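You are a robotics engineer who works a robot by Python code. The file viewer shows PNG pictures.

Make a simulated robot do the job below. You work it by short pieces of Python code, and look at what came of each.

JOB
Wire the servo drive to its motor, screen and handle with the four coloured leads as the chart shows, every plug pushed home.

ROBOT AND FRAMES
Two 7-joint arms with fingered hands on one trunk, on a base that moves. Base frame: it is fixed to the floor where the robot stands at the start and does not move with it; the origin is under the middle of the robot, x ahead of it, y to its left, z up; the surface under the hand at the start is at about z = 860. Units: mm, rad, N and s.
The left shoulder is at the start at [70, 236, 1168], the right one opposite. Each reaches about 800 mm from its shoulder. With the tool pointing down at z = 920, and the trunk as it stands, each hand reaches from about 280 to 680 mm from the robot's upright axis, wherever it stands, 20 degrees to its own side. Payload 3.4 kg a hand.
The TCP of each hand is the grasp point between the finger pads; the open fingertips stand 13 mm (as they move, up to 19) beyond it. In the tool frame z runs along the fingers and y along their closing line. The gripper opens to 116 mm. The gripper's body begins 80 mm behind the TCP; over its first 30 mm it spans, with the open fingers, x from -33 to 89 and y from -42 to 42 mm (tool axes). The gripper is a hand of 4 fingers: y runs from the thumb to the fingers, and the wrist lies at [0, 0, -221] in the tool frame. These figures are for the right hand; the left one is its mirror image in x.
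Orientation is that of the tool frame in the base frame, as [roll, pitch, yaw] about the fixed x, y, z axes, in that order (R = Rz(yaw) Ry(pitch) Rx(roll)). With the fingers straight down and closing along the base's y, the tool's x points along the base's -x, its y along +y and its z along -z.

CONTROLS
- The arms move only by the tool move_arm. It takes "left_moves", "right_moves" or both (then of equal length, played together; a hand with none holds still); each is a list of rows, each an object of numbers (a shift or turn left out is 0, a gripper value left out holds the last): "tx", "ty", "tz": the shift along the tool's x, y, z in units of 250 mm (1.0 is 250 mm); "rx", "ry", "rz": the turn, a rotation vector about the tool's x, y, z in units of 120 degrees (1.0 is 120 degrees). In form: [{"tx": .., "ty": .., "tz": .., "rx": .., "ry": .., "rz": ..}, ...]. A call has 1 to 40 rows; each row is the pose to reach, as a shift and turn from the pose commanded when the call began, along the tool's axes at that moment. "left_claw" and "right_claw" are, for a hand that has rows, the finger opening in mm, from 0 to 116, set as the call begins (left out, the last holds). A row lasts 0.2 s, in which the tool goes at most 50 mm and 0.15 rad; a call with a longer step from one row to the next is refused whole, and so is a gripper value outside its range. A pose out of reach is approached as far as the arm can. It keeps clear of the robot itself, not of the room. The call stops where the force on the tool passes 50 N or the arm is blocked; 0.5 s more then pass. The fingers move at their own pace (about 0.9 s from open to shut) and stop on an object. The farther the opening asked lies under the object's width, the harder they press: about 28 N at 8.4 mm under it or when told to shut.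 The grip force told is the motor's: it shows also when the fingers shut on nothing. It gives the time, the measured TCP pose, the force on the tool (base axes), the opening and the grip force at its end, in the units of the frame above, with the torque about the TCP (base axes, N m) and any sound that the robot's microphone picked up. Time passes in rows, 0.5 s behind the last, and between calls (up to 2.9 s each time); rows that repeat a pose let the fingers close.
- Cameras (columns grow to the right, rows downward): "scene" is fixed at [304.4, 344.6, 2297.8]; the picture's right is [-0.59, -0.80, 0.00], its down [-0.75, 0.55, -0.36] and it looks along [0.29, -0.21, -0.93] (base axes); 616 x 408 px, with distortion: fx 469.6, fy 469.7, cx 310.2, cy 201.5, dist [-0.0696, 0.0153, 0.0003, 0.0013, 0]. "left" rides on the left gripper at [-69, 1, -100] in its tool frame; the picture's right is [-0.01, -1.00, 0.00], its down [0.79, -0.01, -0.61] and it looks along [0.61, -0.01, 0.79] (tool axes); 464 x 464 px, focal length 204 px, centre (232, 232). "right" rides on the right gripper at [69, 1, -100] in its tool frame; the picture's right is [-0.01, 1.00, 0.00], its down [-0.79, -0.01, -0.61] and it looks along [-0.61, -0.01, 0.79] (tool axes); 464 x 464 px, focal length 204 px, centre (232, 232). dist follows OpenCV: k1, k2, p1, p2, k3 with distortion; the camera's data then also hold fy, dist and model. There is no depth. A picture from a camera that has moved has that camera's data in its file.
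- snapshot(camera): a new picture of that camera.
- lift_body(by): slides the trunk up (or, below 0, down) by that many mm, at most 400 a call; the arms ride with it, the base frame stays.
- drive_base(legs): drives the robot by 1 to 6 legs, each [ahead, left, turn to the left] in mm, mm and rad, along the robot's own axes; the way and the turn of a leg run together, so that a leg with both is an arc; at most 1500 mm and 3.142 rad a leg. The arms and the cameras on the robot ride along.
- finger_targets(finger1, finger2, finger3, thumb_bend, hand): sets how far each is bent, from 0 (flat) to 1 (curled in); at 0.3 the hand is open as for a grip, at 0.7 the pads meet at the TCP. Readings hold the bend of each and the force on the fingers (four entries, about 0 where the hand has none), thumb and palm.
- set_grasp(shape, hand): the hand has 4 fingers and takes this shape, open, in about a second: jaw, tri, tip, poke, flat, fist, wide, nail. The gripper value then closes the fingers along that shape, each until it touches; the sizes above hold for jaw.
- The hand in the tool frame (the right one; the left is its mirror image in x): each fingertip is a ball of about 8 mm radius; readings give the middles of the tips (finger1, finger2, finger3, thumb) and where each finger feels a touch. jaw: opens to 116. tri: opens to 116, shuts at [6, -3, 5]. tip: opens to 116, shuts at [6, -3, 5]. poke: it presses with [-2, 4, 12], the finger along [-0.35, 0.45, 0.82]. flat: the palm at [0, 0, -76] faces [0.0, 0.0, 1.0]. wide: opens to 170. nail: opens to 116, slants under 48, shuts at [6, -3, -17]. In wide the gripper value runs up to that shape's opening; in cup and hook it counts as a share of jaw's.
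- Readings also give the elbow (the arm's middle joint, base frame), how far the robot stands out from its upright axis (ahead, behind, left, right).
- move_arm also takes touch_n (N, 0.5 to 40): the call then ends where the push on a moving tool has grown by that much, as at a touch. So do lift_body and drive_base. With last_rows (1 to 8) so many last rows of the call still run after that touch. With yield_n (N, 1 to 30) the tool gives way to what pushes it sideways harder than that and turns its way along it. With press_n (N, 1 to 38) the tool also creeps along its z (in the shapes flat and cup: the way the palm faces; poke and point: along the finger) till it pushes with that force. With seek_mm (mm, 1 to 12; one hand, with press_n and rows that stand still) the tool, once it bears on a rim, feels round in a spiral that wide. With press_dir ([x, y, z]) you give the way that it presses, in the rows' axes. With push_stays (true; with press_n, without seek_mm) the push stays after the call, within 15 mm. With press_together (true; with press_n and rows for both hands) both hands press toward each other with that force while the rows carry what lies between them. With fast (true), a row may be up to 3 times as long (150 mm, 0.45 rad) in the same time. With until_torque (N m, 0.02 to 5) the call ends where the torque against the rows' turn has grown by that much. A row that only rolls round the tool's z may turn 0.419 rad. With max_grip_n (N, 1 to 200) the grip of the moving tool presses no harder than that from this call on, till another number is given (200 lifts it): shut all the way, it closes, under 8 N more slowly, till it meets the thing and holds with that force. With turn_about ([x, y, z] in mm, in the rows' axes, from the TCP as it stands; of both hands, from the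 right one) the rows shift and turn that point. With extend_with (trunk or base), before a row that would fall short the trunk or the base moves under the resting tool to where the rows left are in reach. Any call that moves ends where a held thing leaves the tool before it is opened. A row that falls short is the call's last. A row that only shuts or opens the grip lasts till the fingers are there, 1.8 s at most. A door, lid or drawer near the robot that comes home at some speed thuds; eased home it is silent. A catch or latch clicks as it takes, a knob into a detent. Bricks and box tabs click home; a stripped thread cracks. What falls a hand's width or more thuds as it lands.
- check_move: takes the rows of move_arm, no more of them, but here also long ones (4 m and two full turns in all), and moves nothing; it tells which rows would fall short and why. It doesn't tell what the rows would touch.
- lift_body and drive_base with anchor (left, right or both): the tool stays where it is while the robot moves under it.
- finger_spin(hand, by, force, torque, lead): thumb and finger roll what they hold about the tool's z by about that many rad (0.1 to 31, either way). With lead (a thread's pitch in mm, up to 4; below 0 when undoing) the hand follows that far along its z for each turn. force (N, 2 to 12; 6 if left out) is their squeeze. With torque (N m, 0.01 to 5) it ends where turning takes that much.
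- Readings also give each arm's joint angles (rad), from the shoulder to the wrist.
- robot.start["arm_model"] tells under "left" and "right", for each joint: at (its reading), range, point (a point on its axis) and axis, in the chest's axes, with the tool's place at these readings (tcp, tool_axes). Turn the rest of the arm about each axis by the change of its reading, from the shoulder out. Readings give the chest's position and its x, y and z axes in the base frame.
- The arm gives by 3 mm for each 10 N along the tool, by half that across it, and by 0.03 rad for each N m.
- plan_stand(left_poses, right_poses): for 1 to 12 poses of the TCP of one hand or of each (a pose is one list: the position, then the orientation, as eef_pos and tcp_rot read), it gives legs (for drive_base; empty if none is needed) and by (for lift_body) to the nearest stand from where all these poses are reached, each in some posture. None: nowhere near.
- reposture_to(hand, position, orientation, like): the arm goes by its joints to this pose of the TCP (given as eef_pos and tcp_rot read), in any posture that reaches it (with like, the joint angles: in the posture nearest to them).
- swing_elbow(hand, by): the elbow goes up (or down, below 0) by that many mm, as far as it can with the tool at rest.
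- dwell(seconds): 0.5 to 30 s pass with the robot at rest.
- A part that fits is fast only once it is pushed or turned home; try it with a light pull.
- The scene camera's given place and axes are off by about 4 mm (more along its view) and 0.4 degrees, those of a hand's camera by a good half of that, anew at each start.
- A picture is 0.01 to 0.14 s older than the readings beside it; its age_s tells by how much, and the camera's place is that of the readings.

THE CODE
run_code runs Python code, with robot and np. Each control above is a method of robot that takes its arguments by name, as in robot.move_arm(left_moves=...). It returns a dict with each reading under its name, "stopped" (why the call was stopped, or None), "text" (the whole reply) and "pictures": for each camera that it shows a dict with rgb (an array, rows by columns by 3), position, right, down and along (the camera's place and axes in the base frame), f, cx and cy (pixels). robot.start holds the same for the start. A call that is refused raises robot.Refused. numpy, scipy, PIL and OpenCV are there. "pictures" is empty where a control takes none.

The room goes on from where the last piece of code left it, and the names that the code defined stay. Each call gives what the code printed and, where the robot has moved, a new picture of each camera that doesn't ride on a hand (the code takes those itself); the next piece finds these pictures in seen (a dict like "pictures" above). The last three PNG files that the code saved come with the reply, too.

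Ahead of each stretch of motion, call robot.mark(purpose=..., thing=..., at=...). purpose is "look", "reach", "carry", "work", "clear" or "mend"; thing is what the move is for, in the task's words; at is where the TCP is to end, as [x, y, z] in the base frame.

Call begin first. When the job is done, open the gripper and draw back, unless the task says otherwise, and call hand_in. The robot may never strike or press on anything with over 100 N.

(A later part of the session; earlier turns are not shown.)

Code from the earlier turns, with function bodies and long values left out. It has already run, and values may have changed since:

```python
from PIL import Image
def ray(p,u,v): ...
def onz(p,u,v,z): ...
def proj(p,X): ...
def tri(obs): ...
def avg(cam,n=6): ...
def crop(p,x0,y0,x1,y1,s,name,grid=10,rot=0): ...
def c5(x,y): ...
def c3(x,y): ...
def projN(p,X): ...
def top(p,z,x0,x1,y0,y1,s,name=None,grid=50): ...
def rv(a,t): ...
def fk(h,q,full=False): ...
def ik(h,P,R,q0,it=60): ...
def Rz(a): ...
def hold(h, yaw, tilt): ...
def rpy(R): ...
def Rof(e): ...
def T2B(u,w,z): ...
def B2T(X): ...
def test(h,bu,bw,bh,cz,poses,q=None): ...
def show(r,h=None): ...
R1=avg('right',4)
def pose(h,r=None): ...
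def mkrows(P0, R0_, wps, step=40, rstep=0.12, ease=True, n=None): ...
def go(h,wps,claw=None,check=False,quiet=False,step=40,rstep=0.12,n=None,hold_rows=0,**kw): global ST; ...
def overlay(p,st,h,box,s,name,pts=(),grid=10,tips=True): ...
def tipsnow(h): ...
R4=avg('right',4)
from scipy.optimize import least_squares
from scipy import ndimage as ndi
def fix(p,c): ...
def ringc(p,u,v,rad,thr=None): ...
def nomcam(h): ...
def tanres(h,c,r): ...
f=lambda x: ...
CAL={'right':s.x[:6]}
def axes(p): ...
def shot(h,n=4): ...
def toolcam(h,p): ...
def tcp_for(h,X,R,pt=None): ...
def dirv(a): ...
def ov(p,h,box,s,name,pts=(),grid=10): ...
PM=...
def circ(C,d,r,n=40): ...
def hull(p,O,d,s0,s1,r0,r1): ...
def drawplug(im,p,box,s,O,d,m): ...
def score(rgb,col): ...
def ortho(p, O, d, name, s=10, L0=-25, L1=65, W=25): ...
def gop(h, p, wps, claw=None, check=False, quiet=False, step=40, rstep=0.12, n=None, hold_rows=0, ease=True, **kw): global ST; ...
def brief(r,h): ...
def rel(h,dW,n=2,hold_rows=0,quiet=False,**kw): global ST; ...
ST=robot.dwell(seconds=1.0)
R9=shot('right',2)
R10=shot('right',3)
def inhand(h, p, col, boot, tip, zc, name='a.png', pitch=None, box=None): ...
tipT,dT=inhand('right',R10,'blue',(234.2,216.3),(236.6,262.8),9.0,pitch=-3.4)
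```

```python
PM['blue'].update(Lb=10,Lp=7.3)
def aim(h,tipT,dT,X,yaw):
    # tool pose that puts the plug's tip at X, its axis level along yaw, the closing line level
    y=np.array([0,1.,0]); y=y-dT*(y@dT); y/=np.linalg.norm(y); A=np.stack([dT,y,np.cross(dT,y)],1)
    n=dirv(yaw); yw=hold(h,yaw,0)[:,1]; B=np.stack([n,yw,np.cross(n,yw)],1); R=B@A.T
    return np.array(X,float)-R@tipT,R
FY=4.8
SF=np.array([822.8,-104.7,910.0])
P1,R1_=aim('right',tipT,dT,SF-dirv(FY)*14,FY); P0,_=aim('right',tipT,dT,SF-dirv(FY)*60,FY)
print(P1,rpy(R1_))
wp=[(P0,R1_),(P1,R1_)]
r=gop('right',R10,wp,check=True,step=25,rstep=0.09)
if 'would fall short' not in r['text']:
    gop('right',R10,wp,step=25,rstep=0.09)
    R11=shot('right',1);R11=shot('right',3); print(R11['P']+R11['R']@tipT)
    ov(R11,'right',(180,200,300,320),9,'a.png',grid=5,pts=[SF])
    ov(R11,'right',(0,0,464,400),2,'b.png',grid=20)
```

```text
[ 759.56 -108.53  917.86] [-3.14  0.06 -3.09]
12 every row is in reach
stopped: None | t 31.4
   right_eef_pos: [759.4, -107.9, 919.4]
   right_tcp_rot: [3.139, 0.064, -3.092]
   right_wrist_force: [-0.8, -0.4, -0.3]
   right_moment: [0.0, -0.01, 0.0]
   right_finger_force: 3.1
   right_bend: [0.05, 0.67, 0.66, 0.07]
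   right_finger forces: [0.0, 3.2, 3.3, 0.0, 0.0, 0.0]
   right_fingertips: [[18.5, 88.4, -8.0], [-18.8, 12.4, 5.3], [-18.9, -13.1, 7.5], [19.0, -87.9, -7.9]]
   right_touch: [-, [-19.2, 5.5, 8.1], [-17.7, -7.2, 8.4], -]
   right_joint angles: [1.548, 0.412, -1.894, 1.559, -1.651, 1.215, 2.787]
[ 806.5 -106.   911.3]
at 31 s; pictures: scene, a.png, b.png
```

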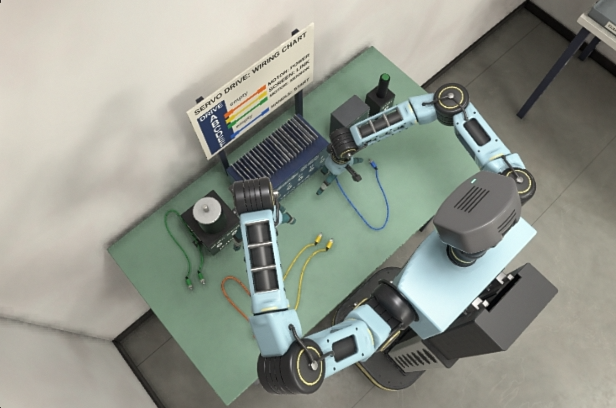

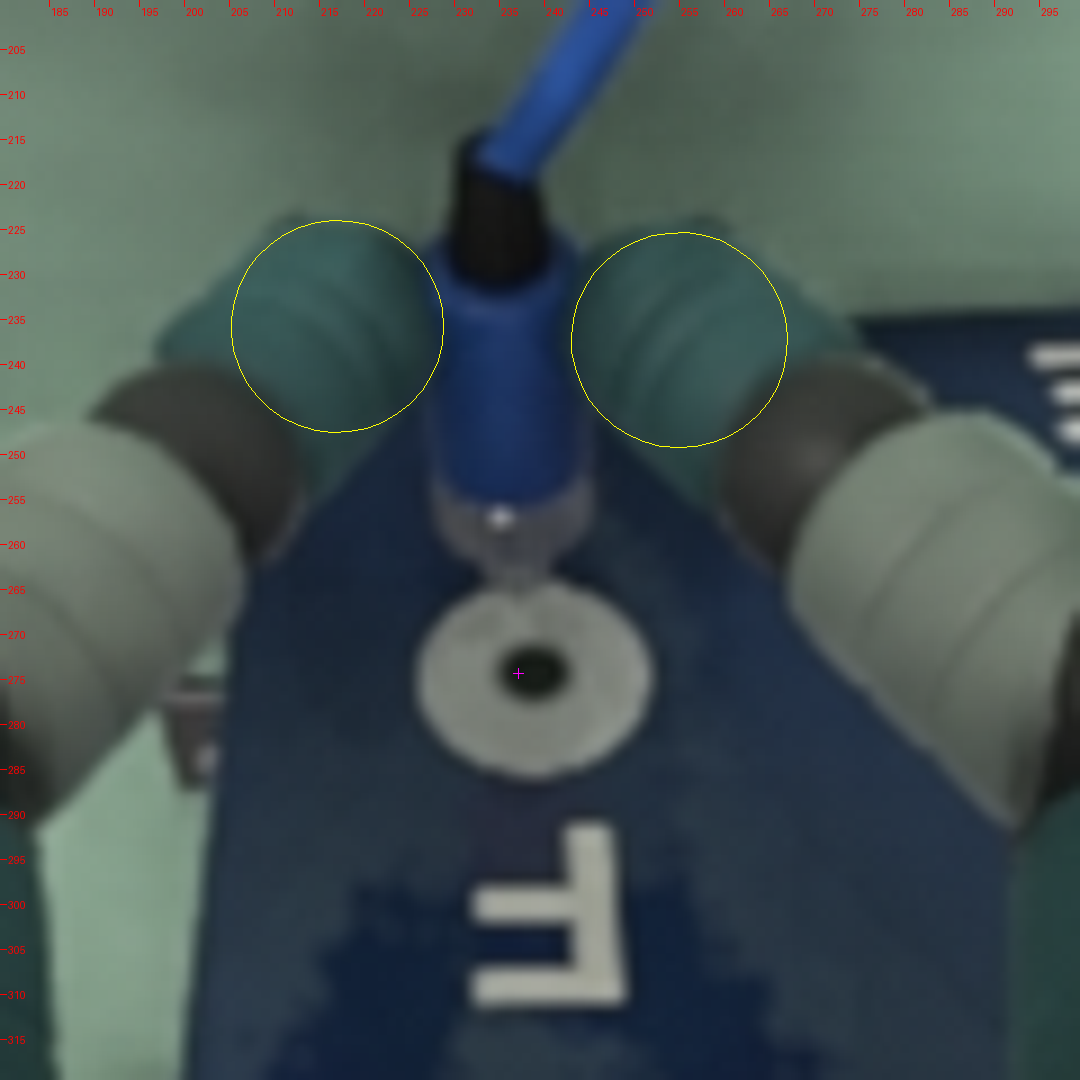

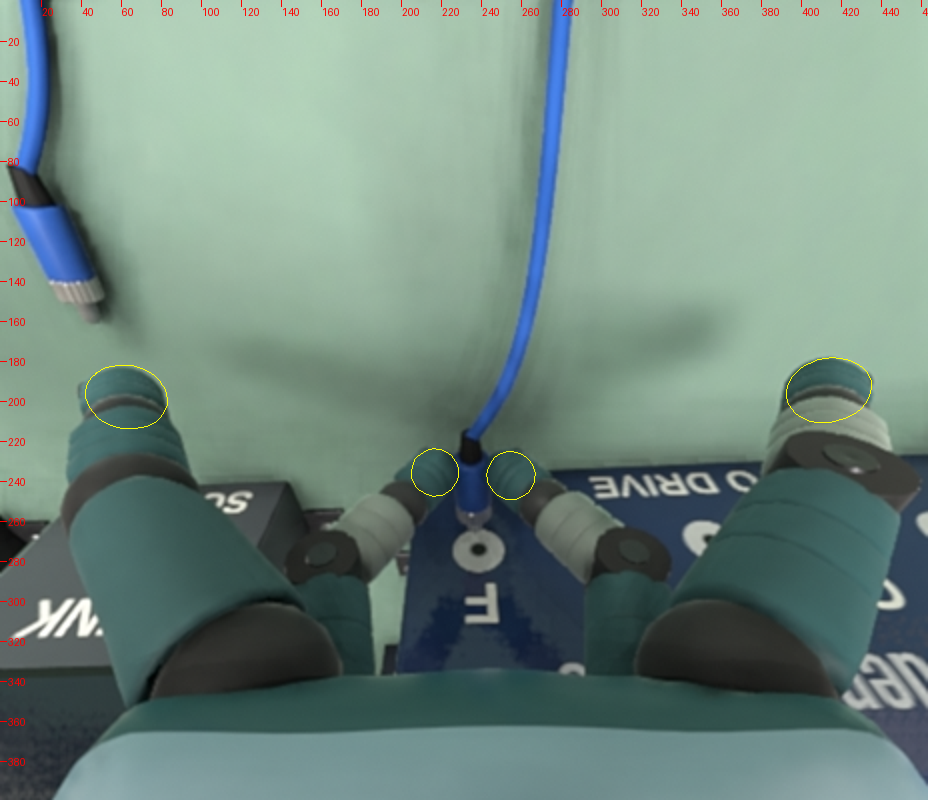

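```python
def ringfit(p,X0,yaw,rad=None,excl=(),show_=None):
    # fit the white ring's outer edge; excl: angle ranges (deg, 0 = up, 180 = down, 90 = left) that are hidden
    n=dirv(yaw); w=dirv(yaw+90); up=np.array([0,0,1.]); g=p['rgb'].astype(np.float32).min(2)
    X=np.array(X0,float); r0=rad or 11.
    for it in range(3):
        E=[]
        for a in np.arange(0,360,5):
            if any(lo<=a<=hi for lo,hi in excl): continue
            e=up*np.cos(np.radians(a))+w*np.sin(np.radians(a)); rr=np.linspace(r0-4,r0+4,81)
            u,v=projN(p,X+rr[:,None]*e); s=ndi.map_coordinates(g,[v,u],order=3,mode='nearest')
            hi_,lo_=np.median(s[5:20]),np.median(s[-20:-5])
            if hi_-lo_<25: continue
            k=np.nonzero((s[:-1]>=(hi_+lo_)/2)&(s[1:]<(hi_+lo_)/2))[0]
            if len(k)==0: continue
            k=k[-1]; f_=(s[k]-(hi_+lo_)/2)/(s[k]-s[k+1]); E.append((u[k]+f_*(u[k+1]-u[k]),v[k]+f_*(v[k+1]-v[k])))
        D=np.array([ray(p,*e)[1] for e in E]); o=p['position']
        def res(x):
            C=x[:3] if rad else X0+w*x[0]+up*x[1]; r=rad or x[2]
            Q=o+D*((C-o)@n/(D@n))[:,None]; return np.linalg.norm(Q-C,axis=1)-r
        s_=least_squares(res,X if rad else [(X-X0)@w,(X-X0)@up,r0],loss='soft_l1',f_scale=.15)
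        if rad: X=s_.x
        else: X=X0+w*s_.x[0]+up*s_.x[1]; r0=s_.x[2]
    return X,r0,len(E),np.std(res(s_.x)).round(2)
print(ringfit(fix(R4,CAL['right']),np.array([822.8,-104.7,911.2]),FY))
print(ringfit(fix(R4,CAL['right']),np.array([819,-56.9,910.9]),FY))
print(ringfit(R11,SF,FY,excl=[(150,210)]))
print(ringfit(R11,SF,FY,rad=11,excl=[(150,210)]))
print(tri([(R11,238.7,274.3),(fix(R4,CAL['right']),199.8,278.0),(fix(R1,CAL['right']),244.35,237.1)]))
tipT2,dT2=inhand('right',R11,'blue',(234.3,216.3),(236.8,263.0),9.0,pitch=-3.4)
# drive's foot line
for uv in [(275,234.6),(298,234.0)]: print(B2T(onz(R11,*uv,862)))
crop(R11,260,215,400,260,9,'b.png',grid=5)
```

```text
(array([ 822.78, -104.5 ,  909.56]), np.float64(11.017300560864436), 72, np.float64(0.08))
(array([819.  , -56.95, 909.41]), np.float64(11.078006219741269), 72, np.float64(0.16))
(array([ 822.68, -103.32,  910.22]), np.float64(10.893211997354477), 59, np.float64(0.1))
(array([ 824.04, -103.21,  909.2 ]), 11, 59, np.float64(0.1))
(array([ 822.8 , -104.14,  909.63]), [0.8, 0.4, 0.7])
pitch by length -3.2 len 45.5 tip [-49.05   0.41  10.79] dir [-1.    0.04  0.06] pinch from body rear 5.4
[ 809.89 -143.7   862.  ]
[ 810.55 -120.56  862.  ]
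at 31 s; pictures: a.png, b.png
```

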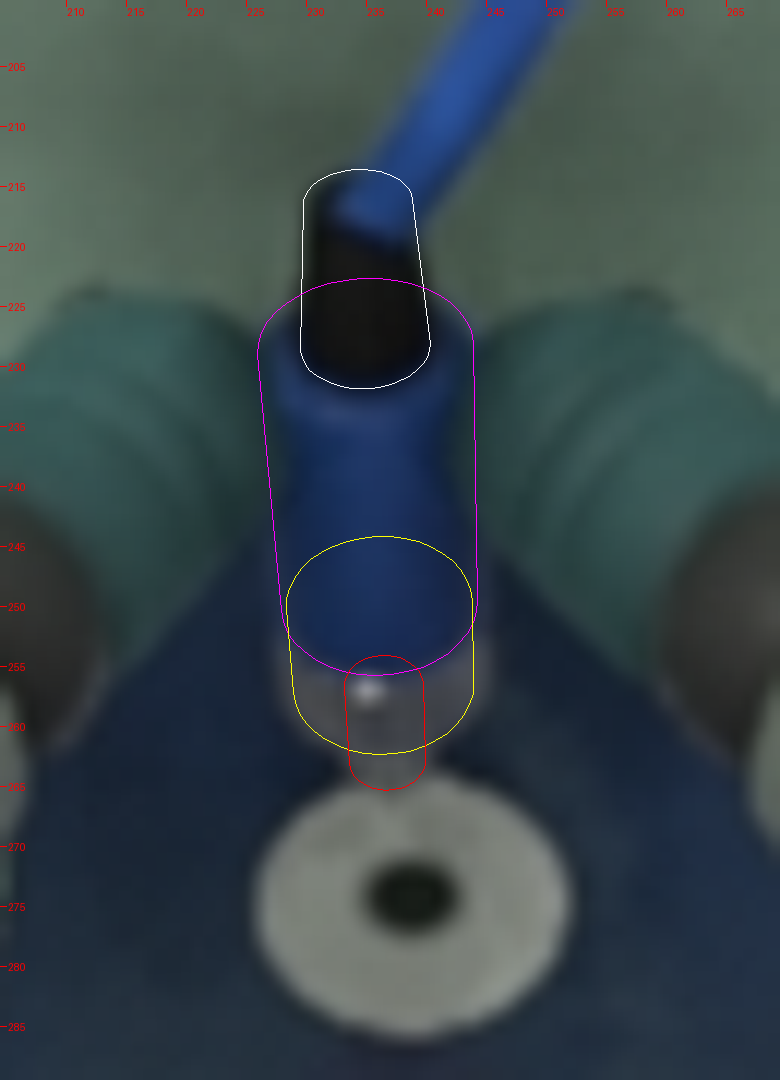

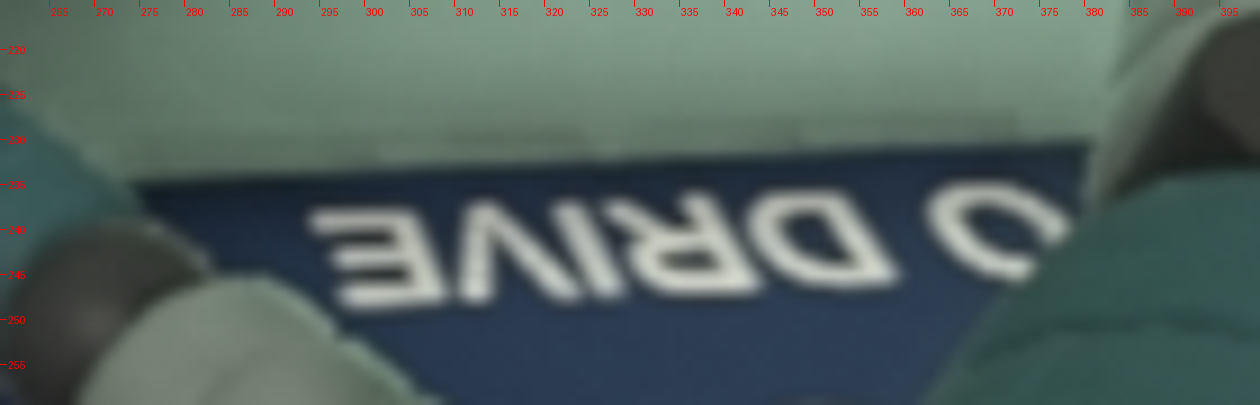

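```python
a_,b_=onz(R11,275,234.6,862),onz(R11,380,230.3,862); print('face yaw',np.degrees(np.arctan2(b_[1]-a_[1],b_[0]-a_[0]))-90)
tipT,dT=tipT2,dT2
SF=np.array([823.2,-103.3,909.8])
robot.mark(purpose='work',thing='blue plug into drive socket F',at=[783,-106,918])
Rk=R11['R']
def tipto(X,R): return (np.array(X)-R@tipT,R)
r=gop('right',R11,[tipto(SF-dirv(FY)*5,Rk),tipto(SF+dirv(FY)*9,Rk)],step=2,ease=False,touch_n=3)
R12=shot('right',1);R12=shot('right',3); t=R12['P']+R12['R']@tipT; print(t,B2T(t-SF))
ov(R12,'right',(180,200,300,320),9,'a.png',grid=5,pts=[SF])
```

```text
face yaw 5.02548440147234
stopped: stopped in row 11 (right hand): the held thing left the tool; the commanded pose is now the measured one | t 34.0
   right_eef_pos: [775.3, -105.1, 917.0]
   right_tcp_rot: [-3.139, 0.064, -3.091]
   right_wrist_force: [0.2, 0.2, 0.4]
   right_moment: [-0.02, 0.0, -0.01]
   right_finger_force: 0.2
   right_bend: [0.05, 0.71, 0.7, 0.07]
   right_finger forces: [0.1, 0.1, 0.1, 0.1, 0.0, 0.0]
   right_fingertips: [[18.5, 88.4, -8.0], [-18.8, 5.7, 4.2], [-18.8, -7.8, 5.2], [19.0, -87.9, -7.9]]
   right_joint angles: [1.534, 0.375, -1.881, 1.461, -1.634, 1.218, 2.724]
   stopped in row 11 (right hand): the held thing left the tool; the commanded pose is now the measured one
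[ 825.43 -103.15  909.63] [ 2.23 -0.06 -0.17]
at 34 s; pictures: scene, a.png
```

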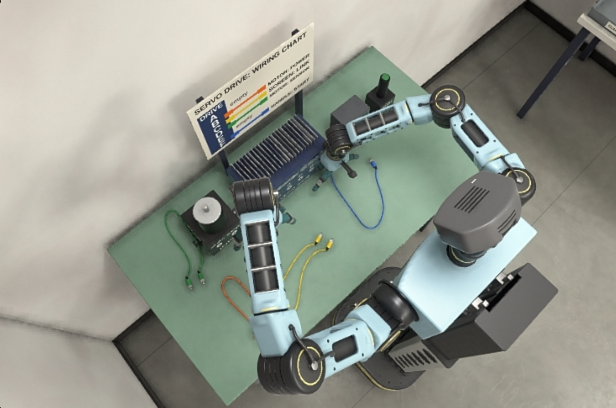

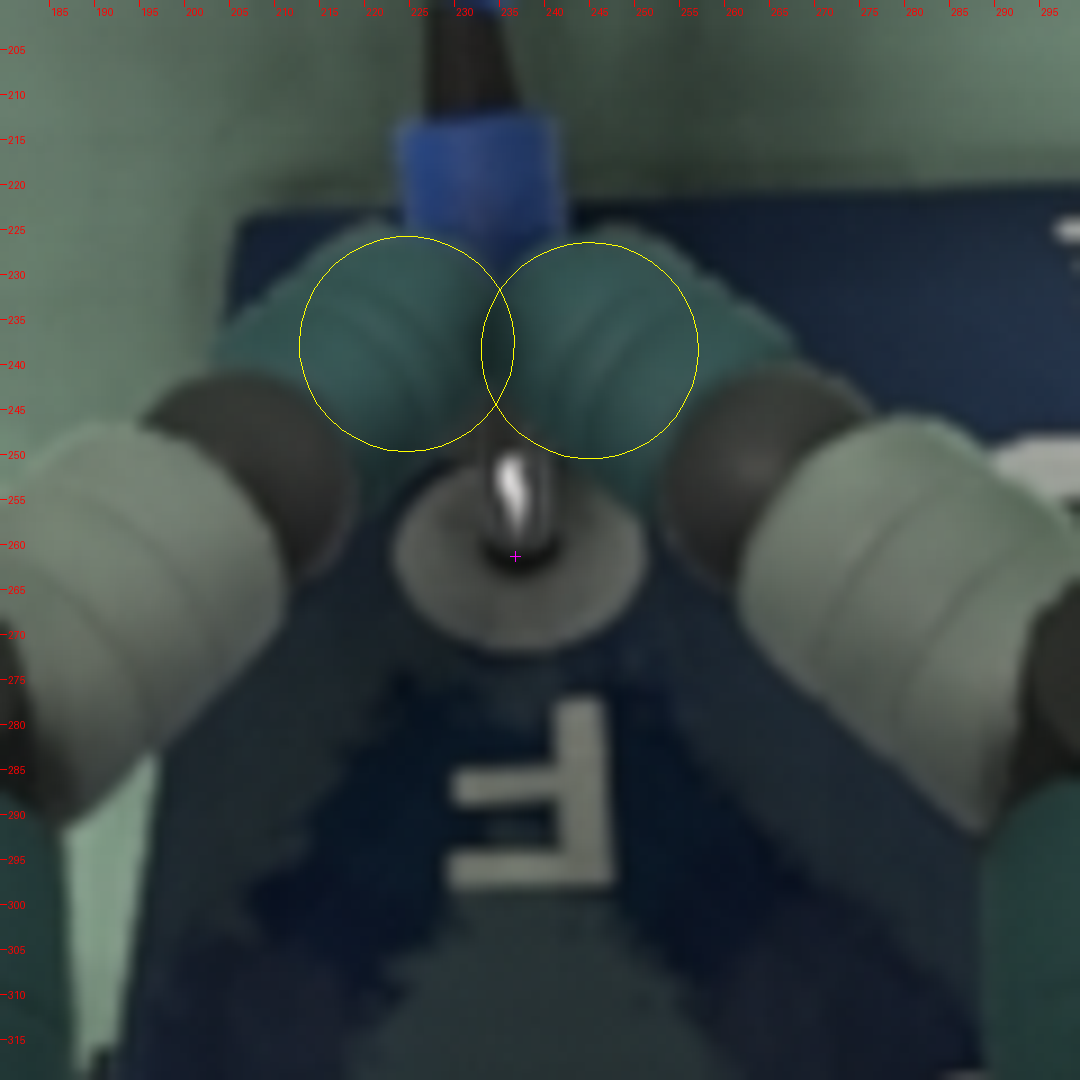

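```python
R13=shot('right',3)
ov(R13,'right',(0,0,464,400),2,'a.png',grid=20)
p=dict(R13); p['rgb']=np.clip(R13['rgb'].astype(float)*1.7,0,255).astype(np.uint8)
crop(p,200,180,275,280,11,'b.png',grid=5)
S1=avg('scene',3); crop(S1,300,130,400,240,9,'c.png')
```

```text
at 34 s; pictures: a.png, b.png, c.png
```

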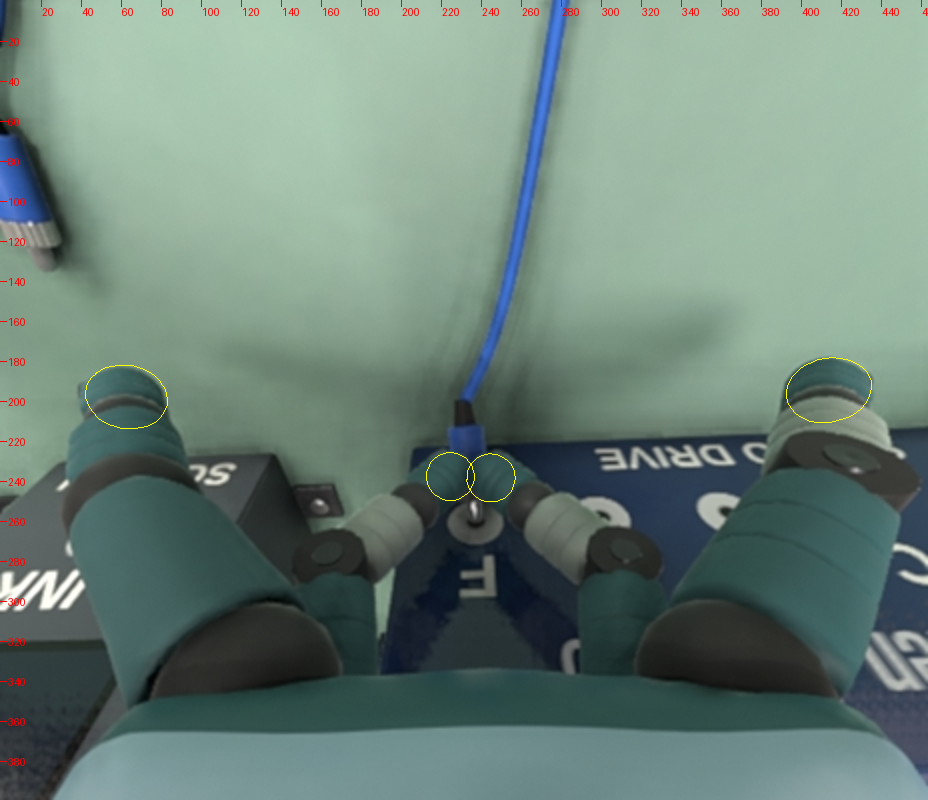

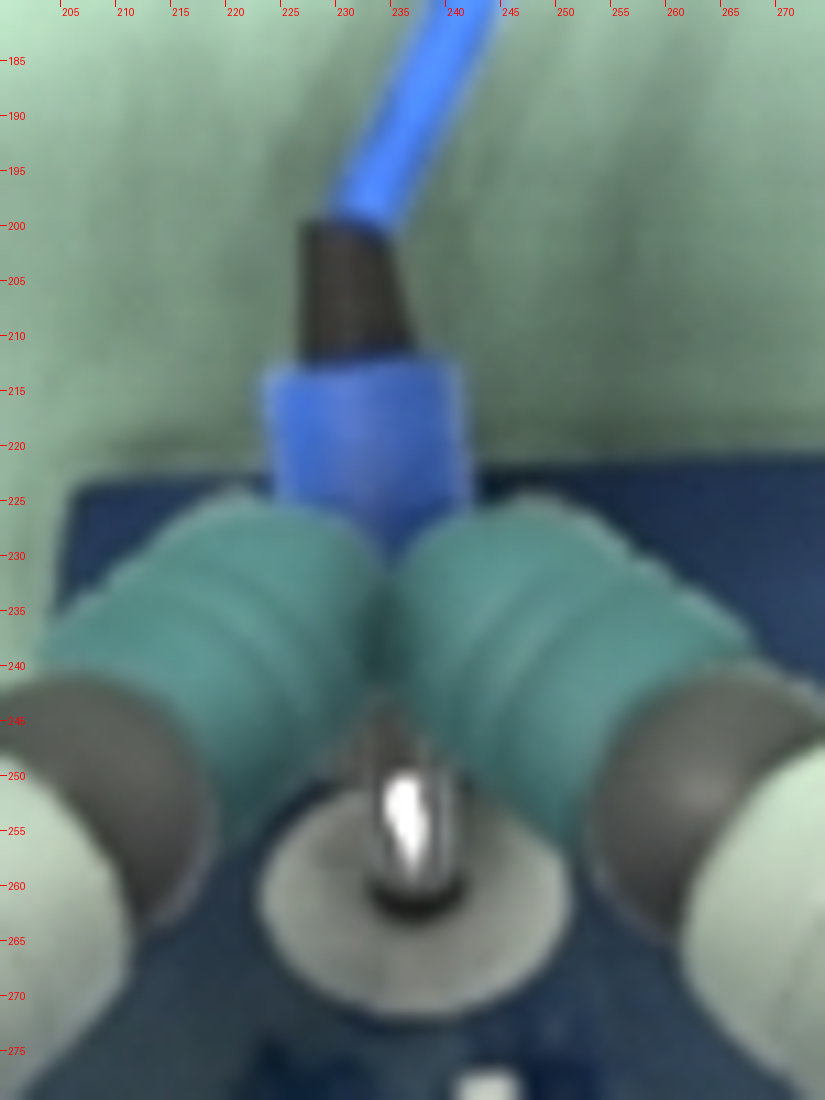

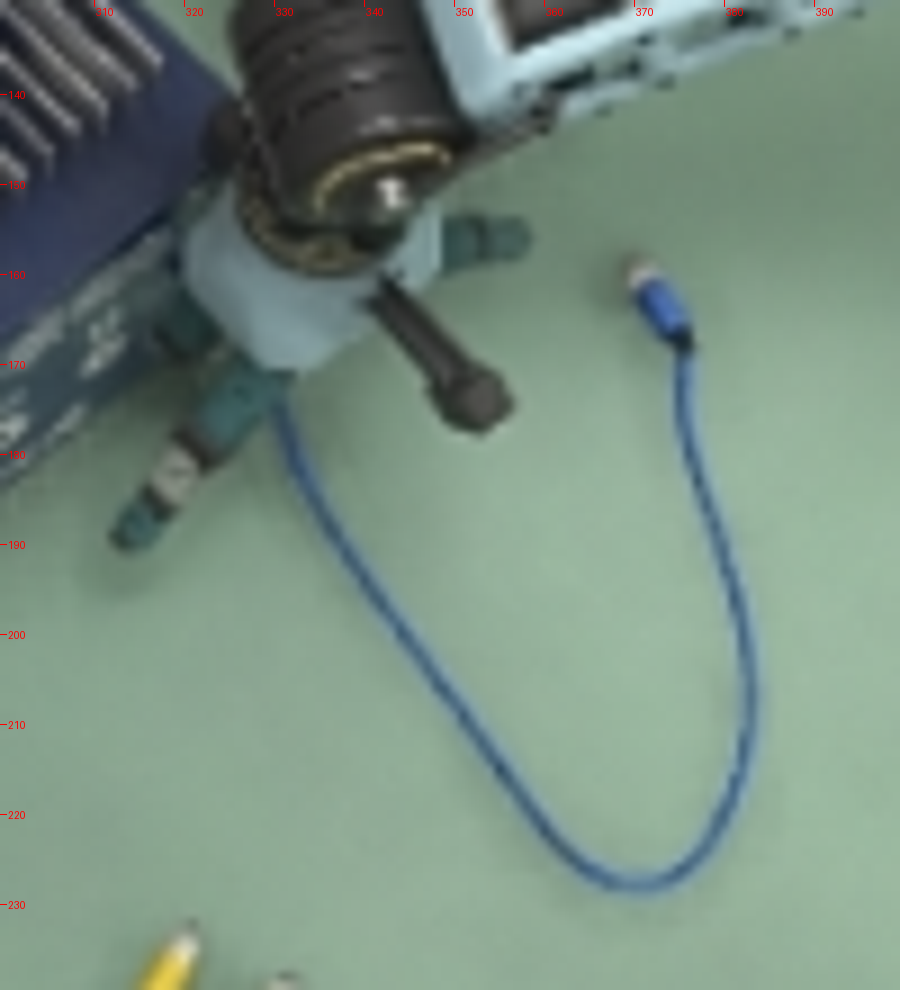

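```python
robot.mark(purpose='mend',thing='blue plug hanging at socket F',at=[783,-108,895])
ST=robot.set_grasp(shape='jaw',hand='right'); brief(ST,'right')
R14=shot('right',1);R14=shot('right',3)
def bright(p,g=1.6):
    q=dict(p); q['rgb']=np.clip(p['rgb'].astype(float)*g,0,255).astype(np.uint8); return q
crop(bright(R14),200,180,275,280,11,'b.png',grid=5)
ov(R14,'right',(0,0,464,400),2,'a.png',grid=20)
```

```text
stopped: None | t 34.9
   right_eef_pos: [777.5, -104.7, 916.7]
   right_tcp_rot: [-3.139, 0.064, -3.091]
   right_wrist_force: [0.6, -0.1, -0.1]
   right_moment: [0.02, -0.02, 0.03]
   right_finger_force: 0.2
   right_bend: [0.29, 0.32, 0.31, 0.3]
   right_finger forces: [0.0, 0.1, 0.1, 0.1, 0.0, 0.0]
   right_fingertips: [[18.2, 67.0, 4.2], [-19.3, 62.4, 5.1], [-19.2, -63.7, 5.9], [18.4, -66.6, 3.4]]
   right_joint angles: [1.534, 0.375, -1.881, 1.457, -1.634, 1.218, 2.724]
at 35 s; pictures: scene, b.png, a.png
```

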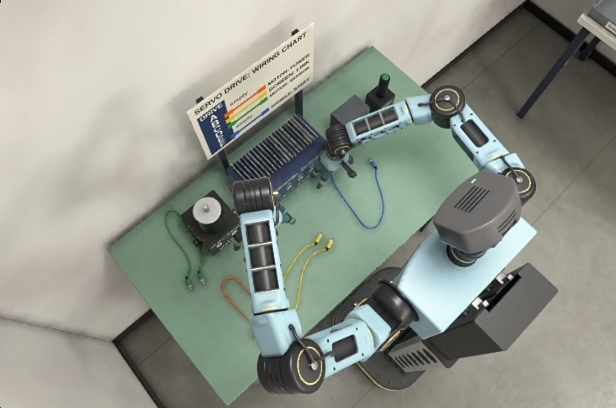

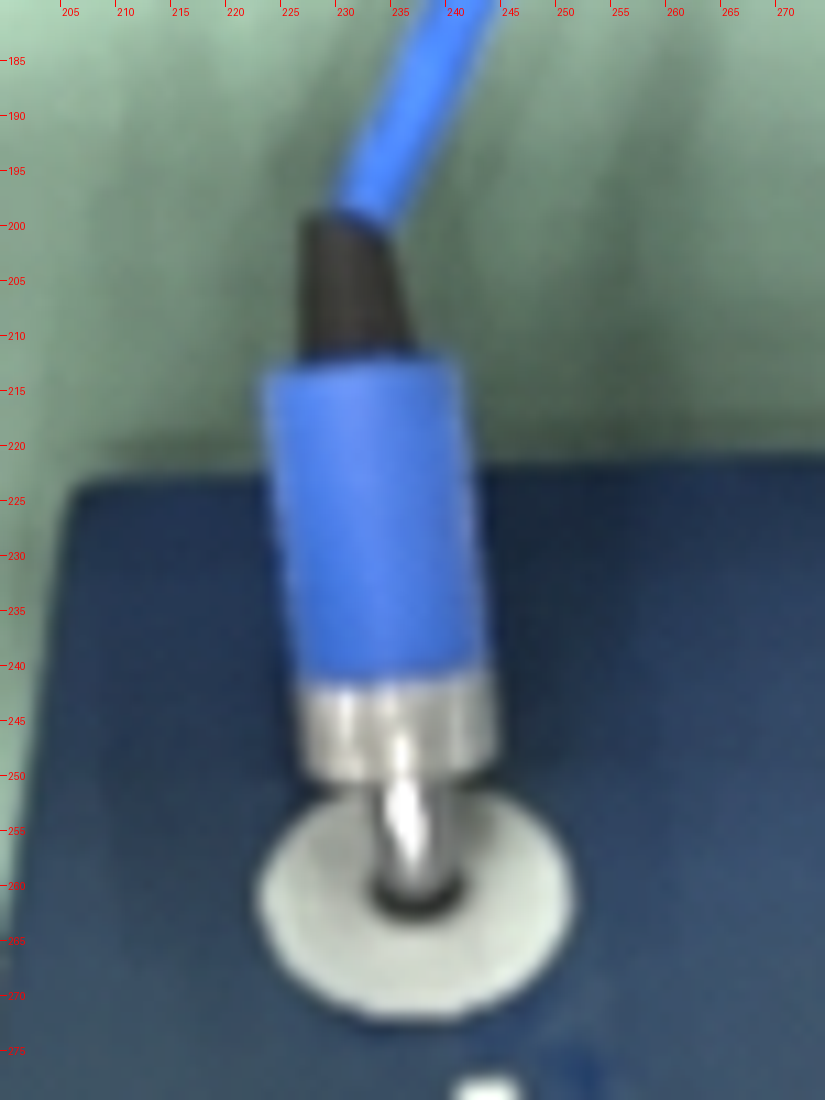

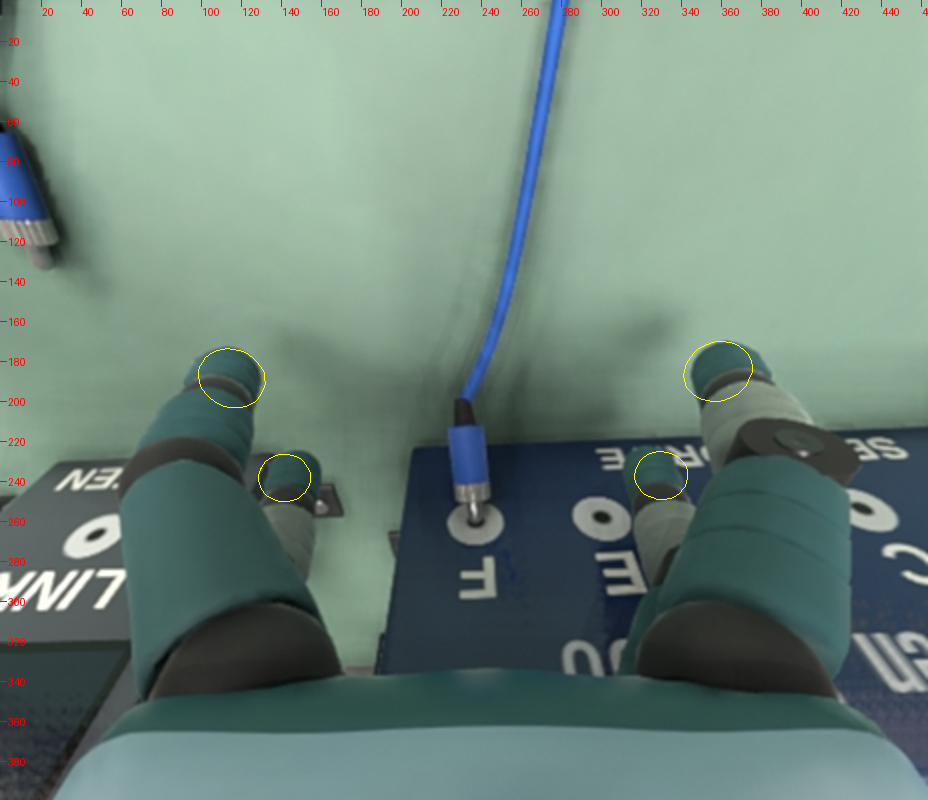

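```python
X,r_,n_,e_=ringfit(R14,SF,5.0,rad=11,excl=[(140,220)]); print(X,e_)
X2,r_,n_,e_=ringfit(R14,SF,5.0,excl=[(140,220)]); print(X2,r_,e_)
PM['blue'].update(L=21,Lc=6.3,Lp=9,r=6.1)
box=(210,190,260,275); ims=[]
for pit in (24,30,36):
    T=onz(R14,237.0,259.5,0); o,dd=ray(R14,237.0,259.5); T=o+dd*((X2+dirv(5)*0.5-o)@dirv(5))/(dd@dirv(5))
    d=dirv(11.5)*np.cos(np.radians(pit))+np.array([0,0,np.sin(np.radians(pit))]); O=T-d*36.3
    im=crop(bright(R14),*box,10,'a.png',grid=5); drawplug(im,R14,box,10,O,d,PM['blue']); ims.append(im); print(pit,T,O)
W=Image.new('RGB',(1500,850))
for i,im in enumerate(ims): W.paste(im,(500*i,0))
W.save('a.png')
```

```text
[ 823.95 -102.66  908.21] 0.08
[ 823.15 -102.71  908.9 ] 10.927350865308199 0.08
24 [ 823.67 -102.89  907.37] [ 791.17 -109.5   892.6 ]
30 [ 823.67 -102.89  907.37] [ 792.86 -109.16  889.22]
36 [ 823.67 -102.89  907.37] [ 794.89 -108.74  886.03]
at 35 s; pictures: a.png
```

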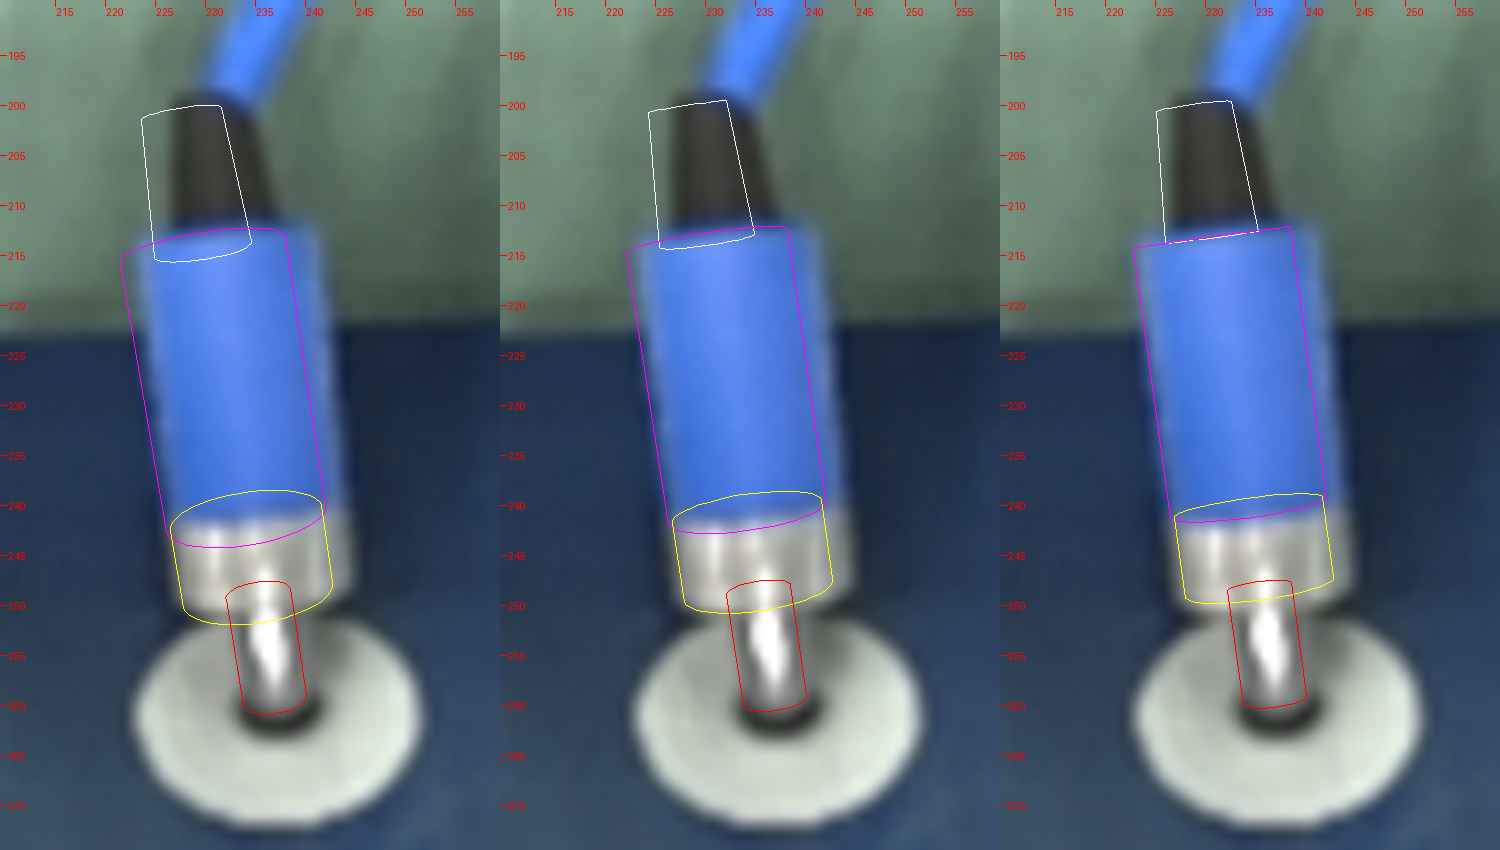

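```python
PM['blue'].update(r=6.4)
d=dirv(9.5)*np.cos(np.radians(32))+np.array([0,0,np.sin(np.radians(32))]); G=T-d*27; Rg=hold('right',9.5,30)
PT={'right':np.array([-19.,0,7.]),'left':np.array([19.,0,7.])}
wp=[(tcp_for('right',G-Rg[:,2]*16,Rg),Rg)]
r=gop('right',R14,wp,check=True,rstep=0.08)
if 'would fall short' not in r['text']:
    gop('right',R14,wp,claw=28,rstep=0.08)
    R15=shot('right',1);R15=shot('right',3)
    box=(190,180,285,290); im=ov(bright(R15),'right',box,10,'a.png',grid=5); drawplug(im,R15,box,10,T-d*36.3,d,PM['blue']); im.save('a.png')
    ov(R15,'right',(0,0,464,400),2,'b.png',grid=20)
```

```text
8 every row is in reach
stopped: None | t 37.0
   right_eef_pos: [773.5, -110.9, 903.5]
   right_tcp_rot: [-3.14, 0.52, -2.974]
   right_wrist_force: [0.0, -1.1, 0.4]
   right_moment: [0.0, 0.02, 0.0]
   right_finger_force: 0.1
   right_bend: [0.6, 0.61, 0.61, 0.61]
   right_finger forces: [0.0, 0.0, 0.0, 0.0, 0.0, 0.1]
   right_fingertips: [[18.9, 21.9, 4.3], [-18.8, 21.8, 4.6], [-19.5, -22.1, 4.9], [19.7, -22.1, 4.9]]
   right_joint angles: [1.306, 0.579, -1.775, 1.866, -2.436, 1.199, 3.021]
at 37 s; pictures: scene, a.png, b.png
```

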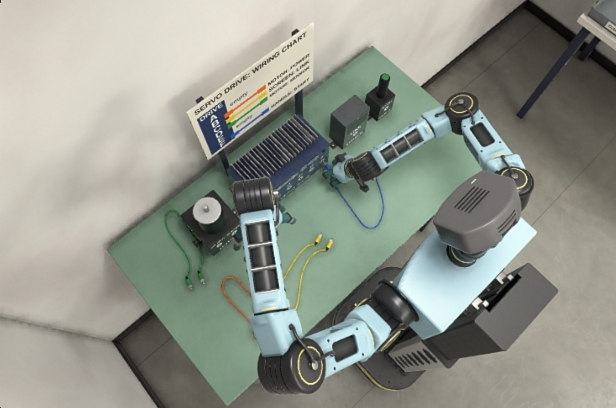

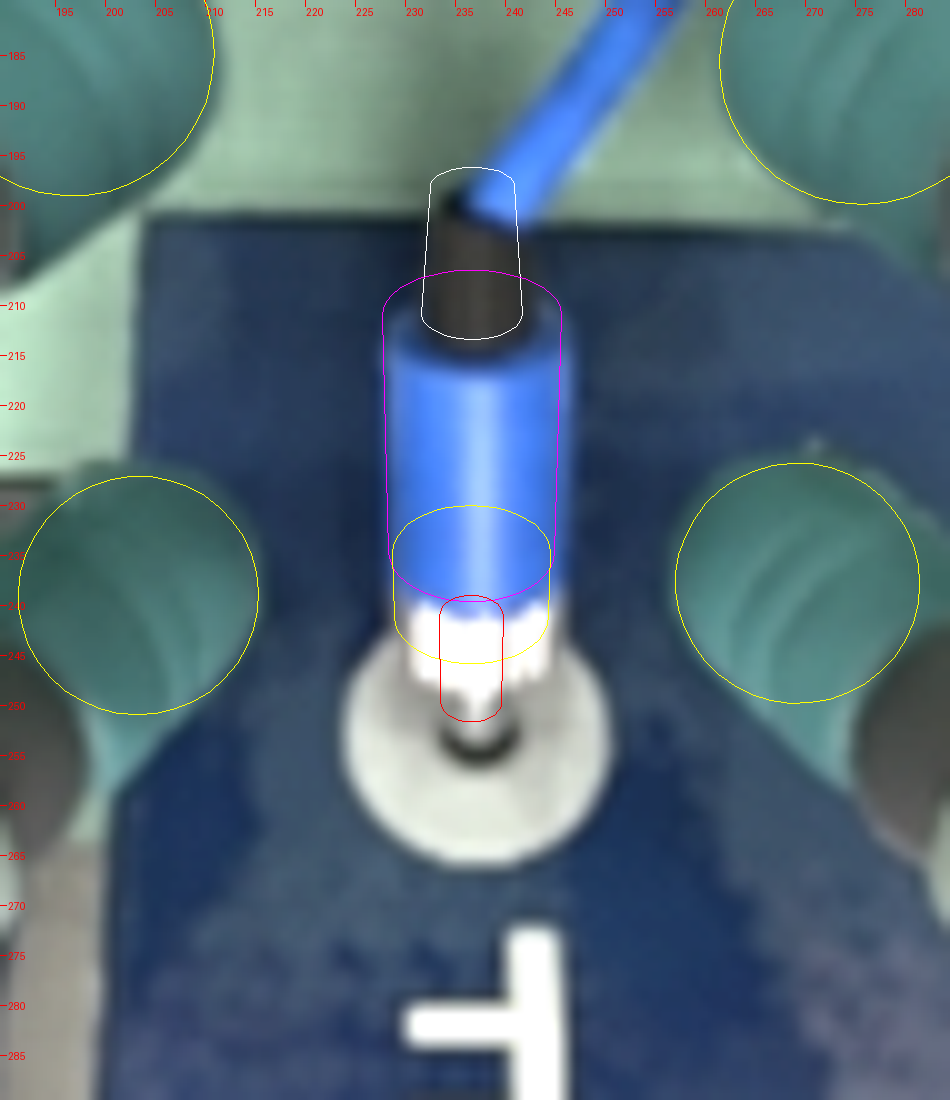

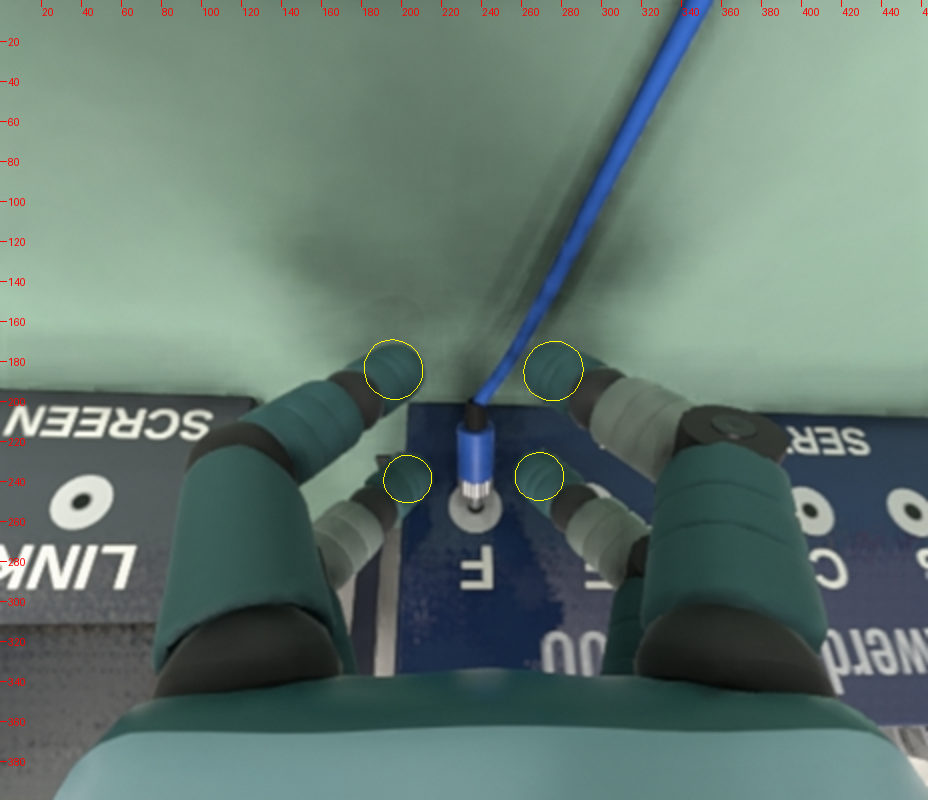

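```python
X15,r_,n_,e_=ringfit(R15,X2,5.0,rad=10.95,excl=[(130,230)]); print(X15,e_)
X14,r_,n_,e_=ringfit(R14,X2,5.0,rad=10.95,excl=[(140,220)]); print(X14,e_)
q14=dict(R14); q14['position']=R14['position']+(X15-X14)
Bo,e=tri([(q14,231.0,199.7),(R15,237.0,200.0)]); print(Bo,e)
Re,e=tri([(q14,232.3,212.6),(R15,237.3,212.3)]); print(Re,e)
Ti,e=tri([(q14,237.2,259.5),(R15,237.3,251.8)]); print(Ti,e)
d=(Ti-Bo); print(np.linalg.norm(d)); d/=np.linalg.norm(d); print(np.degrees(np.arcsin(d[2])),np.degrees(np.arctan2(d[1],d[0])))
box=(205,190,270,270); im=crop(bright(R15,1.2),*box,12,'a.png',grid=5); drawplug(im,R15,box,12,Re,d,PM['blue']); im.save('a.png')
```

```text
[ 824.63 -102.23  909.67] 0.07
[ 823.39 -102.7   908.69] 0.08
[ 786.47 -108.63  883.29] [0.3, 0.3]
[ 794.32 -107.24  888.67] [0.1, 0.1]
[ 824.11 -102.3   909.02] [0.0, 0.0]
46.03893550661784
33.98602635965386 9.54475648533517
at 37 s; pictures: a.png
```

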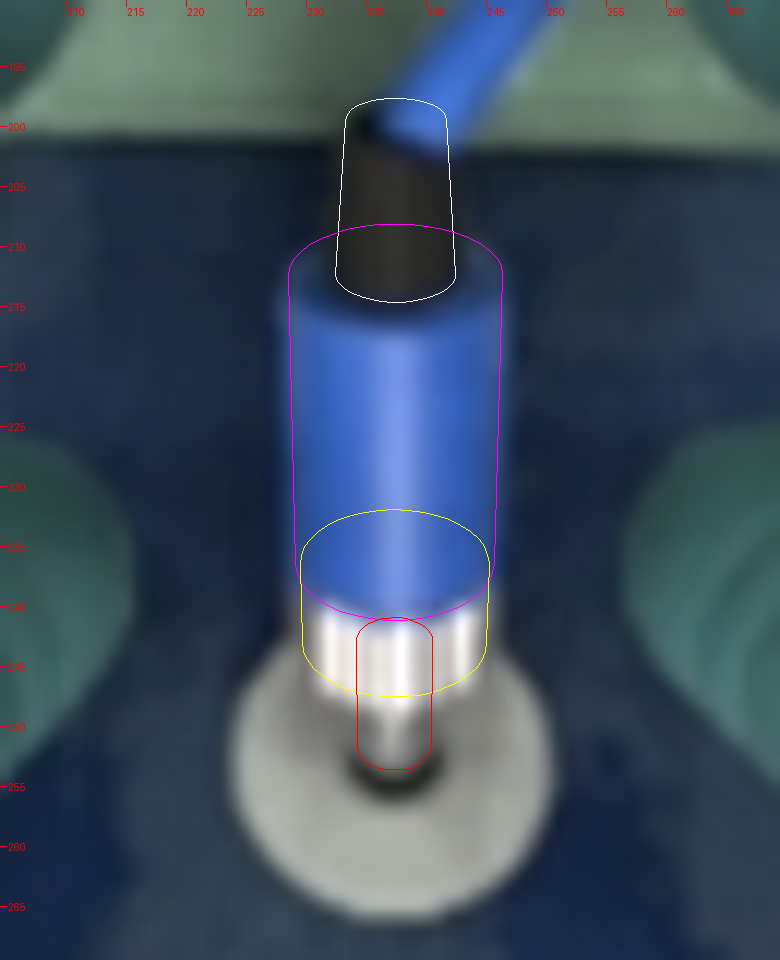

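```python
PT={'right':np.array([-19.,0,5.]),'left':np.array([19.,0,5.])}
G=Re+d*8.0; Rg=R15['R']
gop('right',R15,[(tcp_for('right',G-Rg[:,2]*14,Rg),Rg),(tcp_for('right',G+Rg[:,2]*0.7,Rg),Rg)],claw=54,step=4,ease=False,touch_n=4)
R16=shot('right',1);R16=shot('right',2); print(R16['P']+R16['R']@PT['right'],G)
ov(bright(R16,1.3),'right',(150,130,330,300),6,'a.png',grid=10)
```

```text
stopped: None | t 38.7
   right_eef_pos: [783.6, -107.8, 888.1]
   right_tcp_rot: [-3.14, 0.52, -2.974]
   right_wrist_force: [-0.4, -0.1, -0.7]
   right_moment: [0.01, 0.02, 0.01]
   right_finger_force: 0.0
   right_bend: [0.52, 0.52, 0.52, 0.52]
   right_finger forces: [0.0, 0.1, 0.0, 0.0, 0.0, 0.1]
   right_fingertips: [[19.3, 34.5, 5.4], [-18.9, 35.2, 4.4], [-18.9, -33.5, 5.1], [18.5, -34.7, 5.0]]
   right_joint angles: [1.204, 0.557, -1.702, 1.791, -2.487, 1.192, 2.962]
[ 801.51 -104.19  892.57] [ 800.87 -106.14  893.14]
at 39 s; pictures: scene, a.png
```

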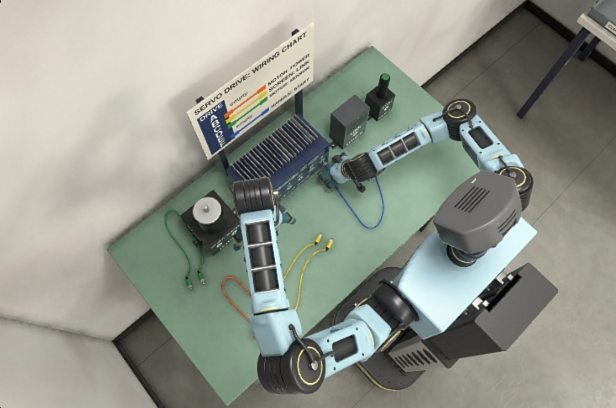

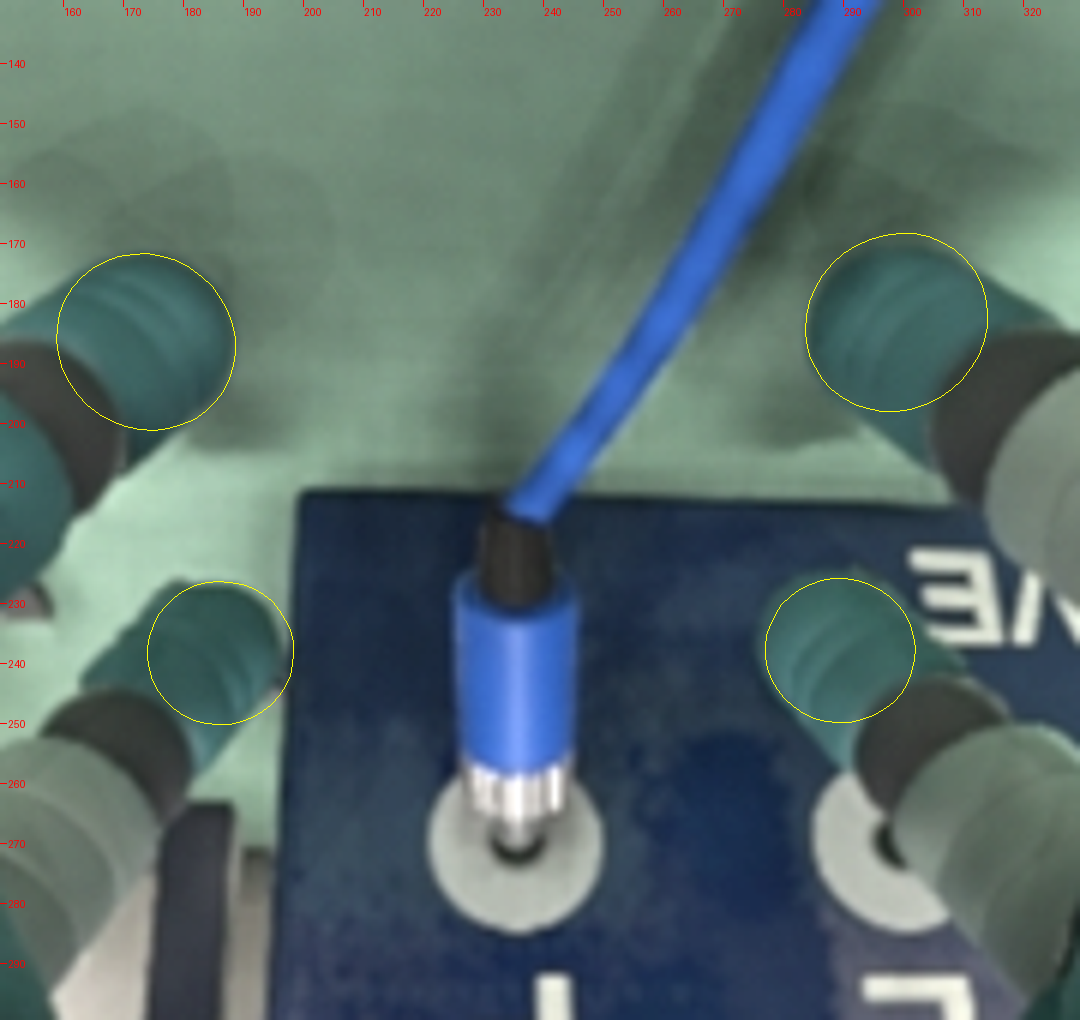

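```python
def grip(h,claw,n=1,quiet=False,**kw):
    global ST
    r=robot.move_arm(**{h+'_moves':[dict(tx=0.0)]*n,h+'_claw':claw},**kw); ST=r
    if not quiet: brief(r,h); print('   opening',r[h+'_opening'])
    return r
grip('right',0)
R17=shot('right',1);R17=shot('right',2)
ov(bright(R17,1.3),'right',(150,130,330,300),6,'a.png',grid=10)
```

```text
stopped: None | t 41.1
   right_eef_pos: [783.5, -107.8, 888.3]
   right_tcp_rot: [-3.14, 0.52, -2.974]
   right_wrist_force: [-1.2, 0.6, 0.9]
   right_mean force: [-0.03, 0.15, 0.17]
   right_moment: [0.01, -0.03, 0.02]
   right_finger_force: 2.6
   right_bend: [0.7, 0.71, 0.69, 0.7]
   right_finger forces: [0.0, 0.0, 0.0, 0.0, 0.0, 0.1]
   right_fingertips: [[18.6, 7.1, 6.3], [-19.2, 4.2, 6.0], [-18.3, -7.9, 6.1], [18.7, -5.7, 4.8]]
   right_joint angles: [1.204, 0.557, -1.702, 1.791, -2.487, 1.194, 2.962]
   opening 0.3
at 43 s; pictures: scene, a.png
```

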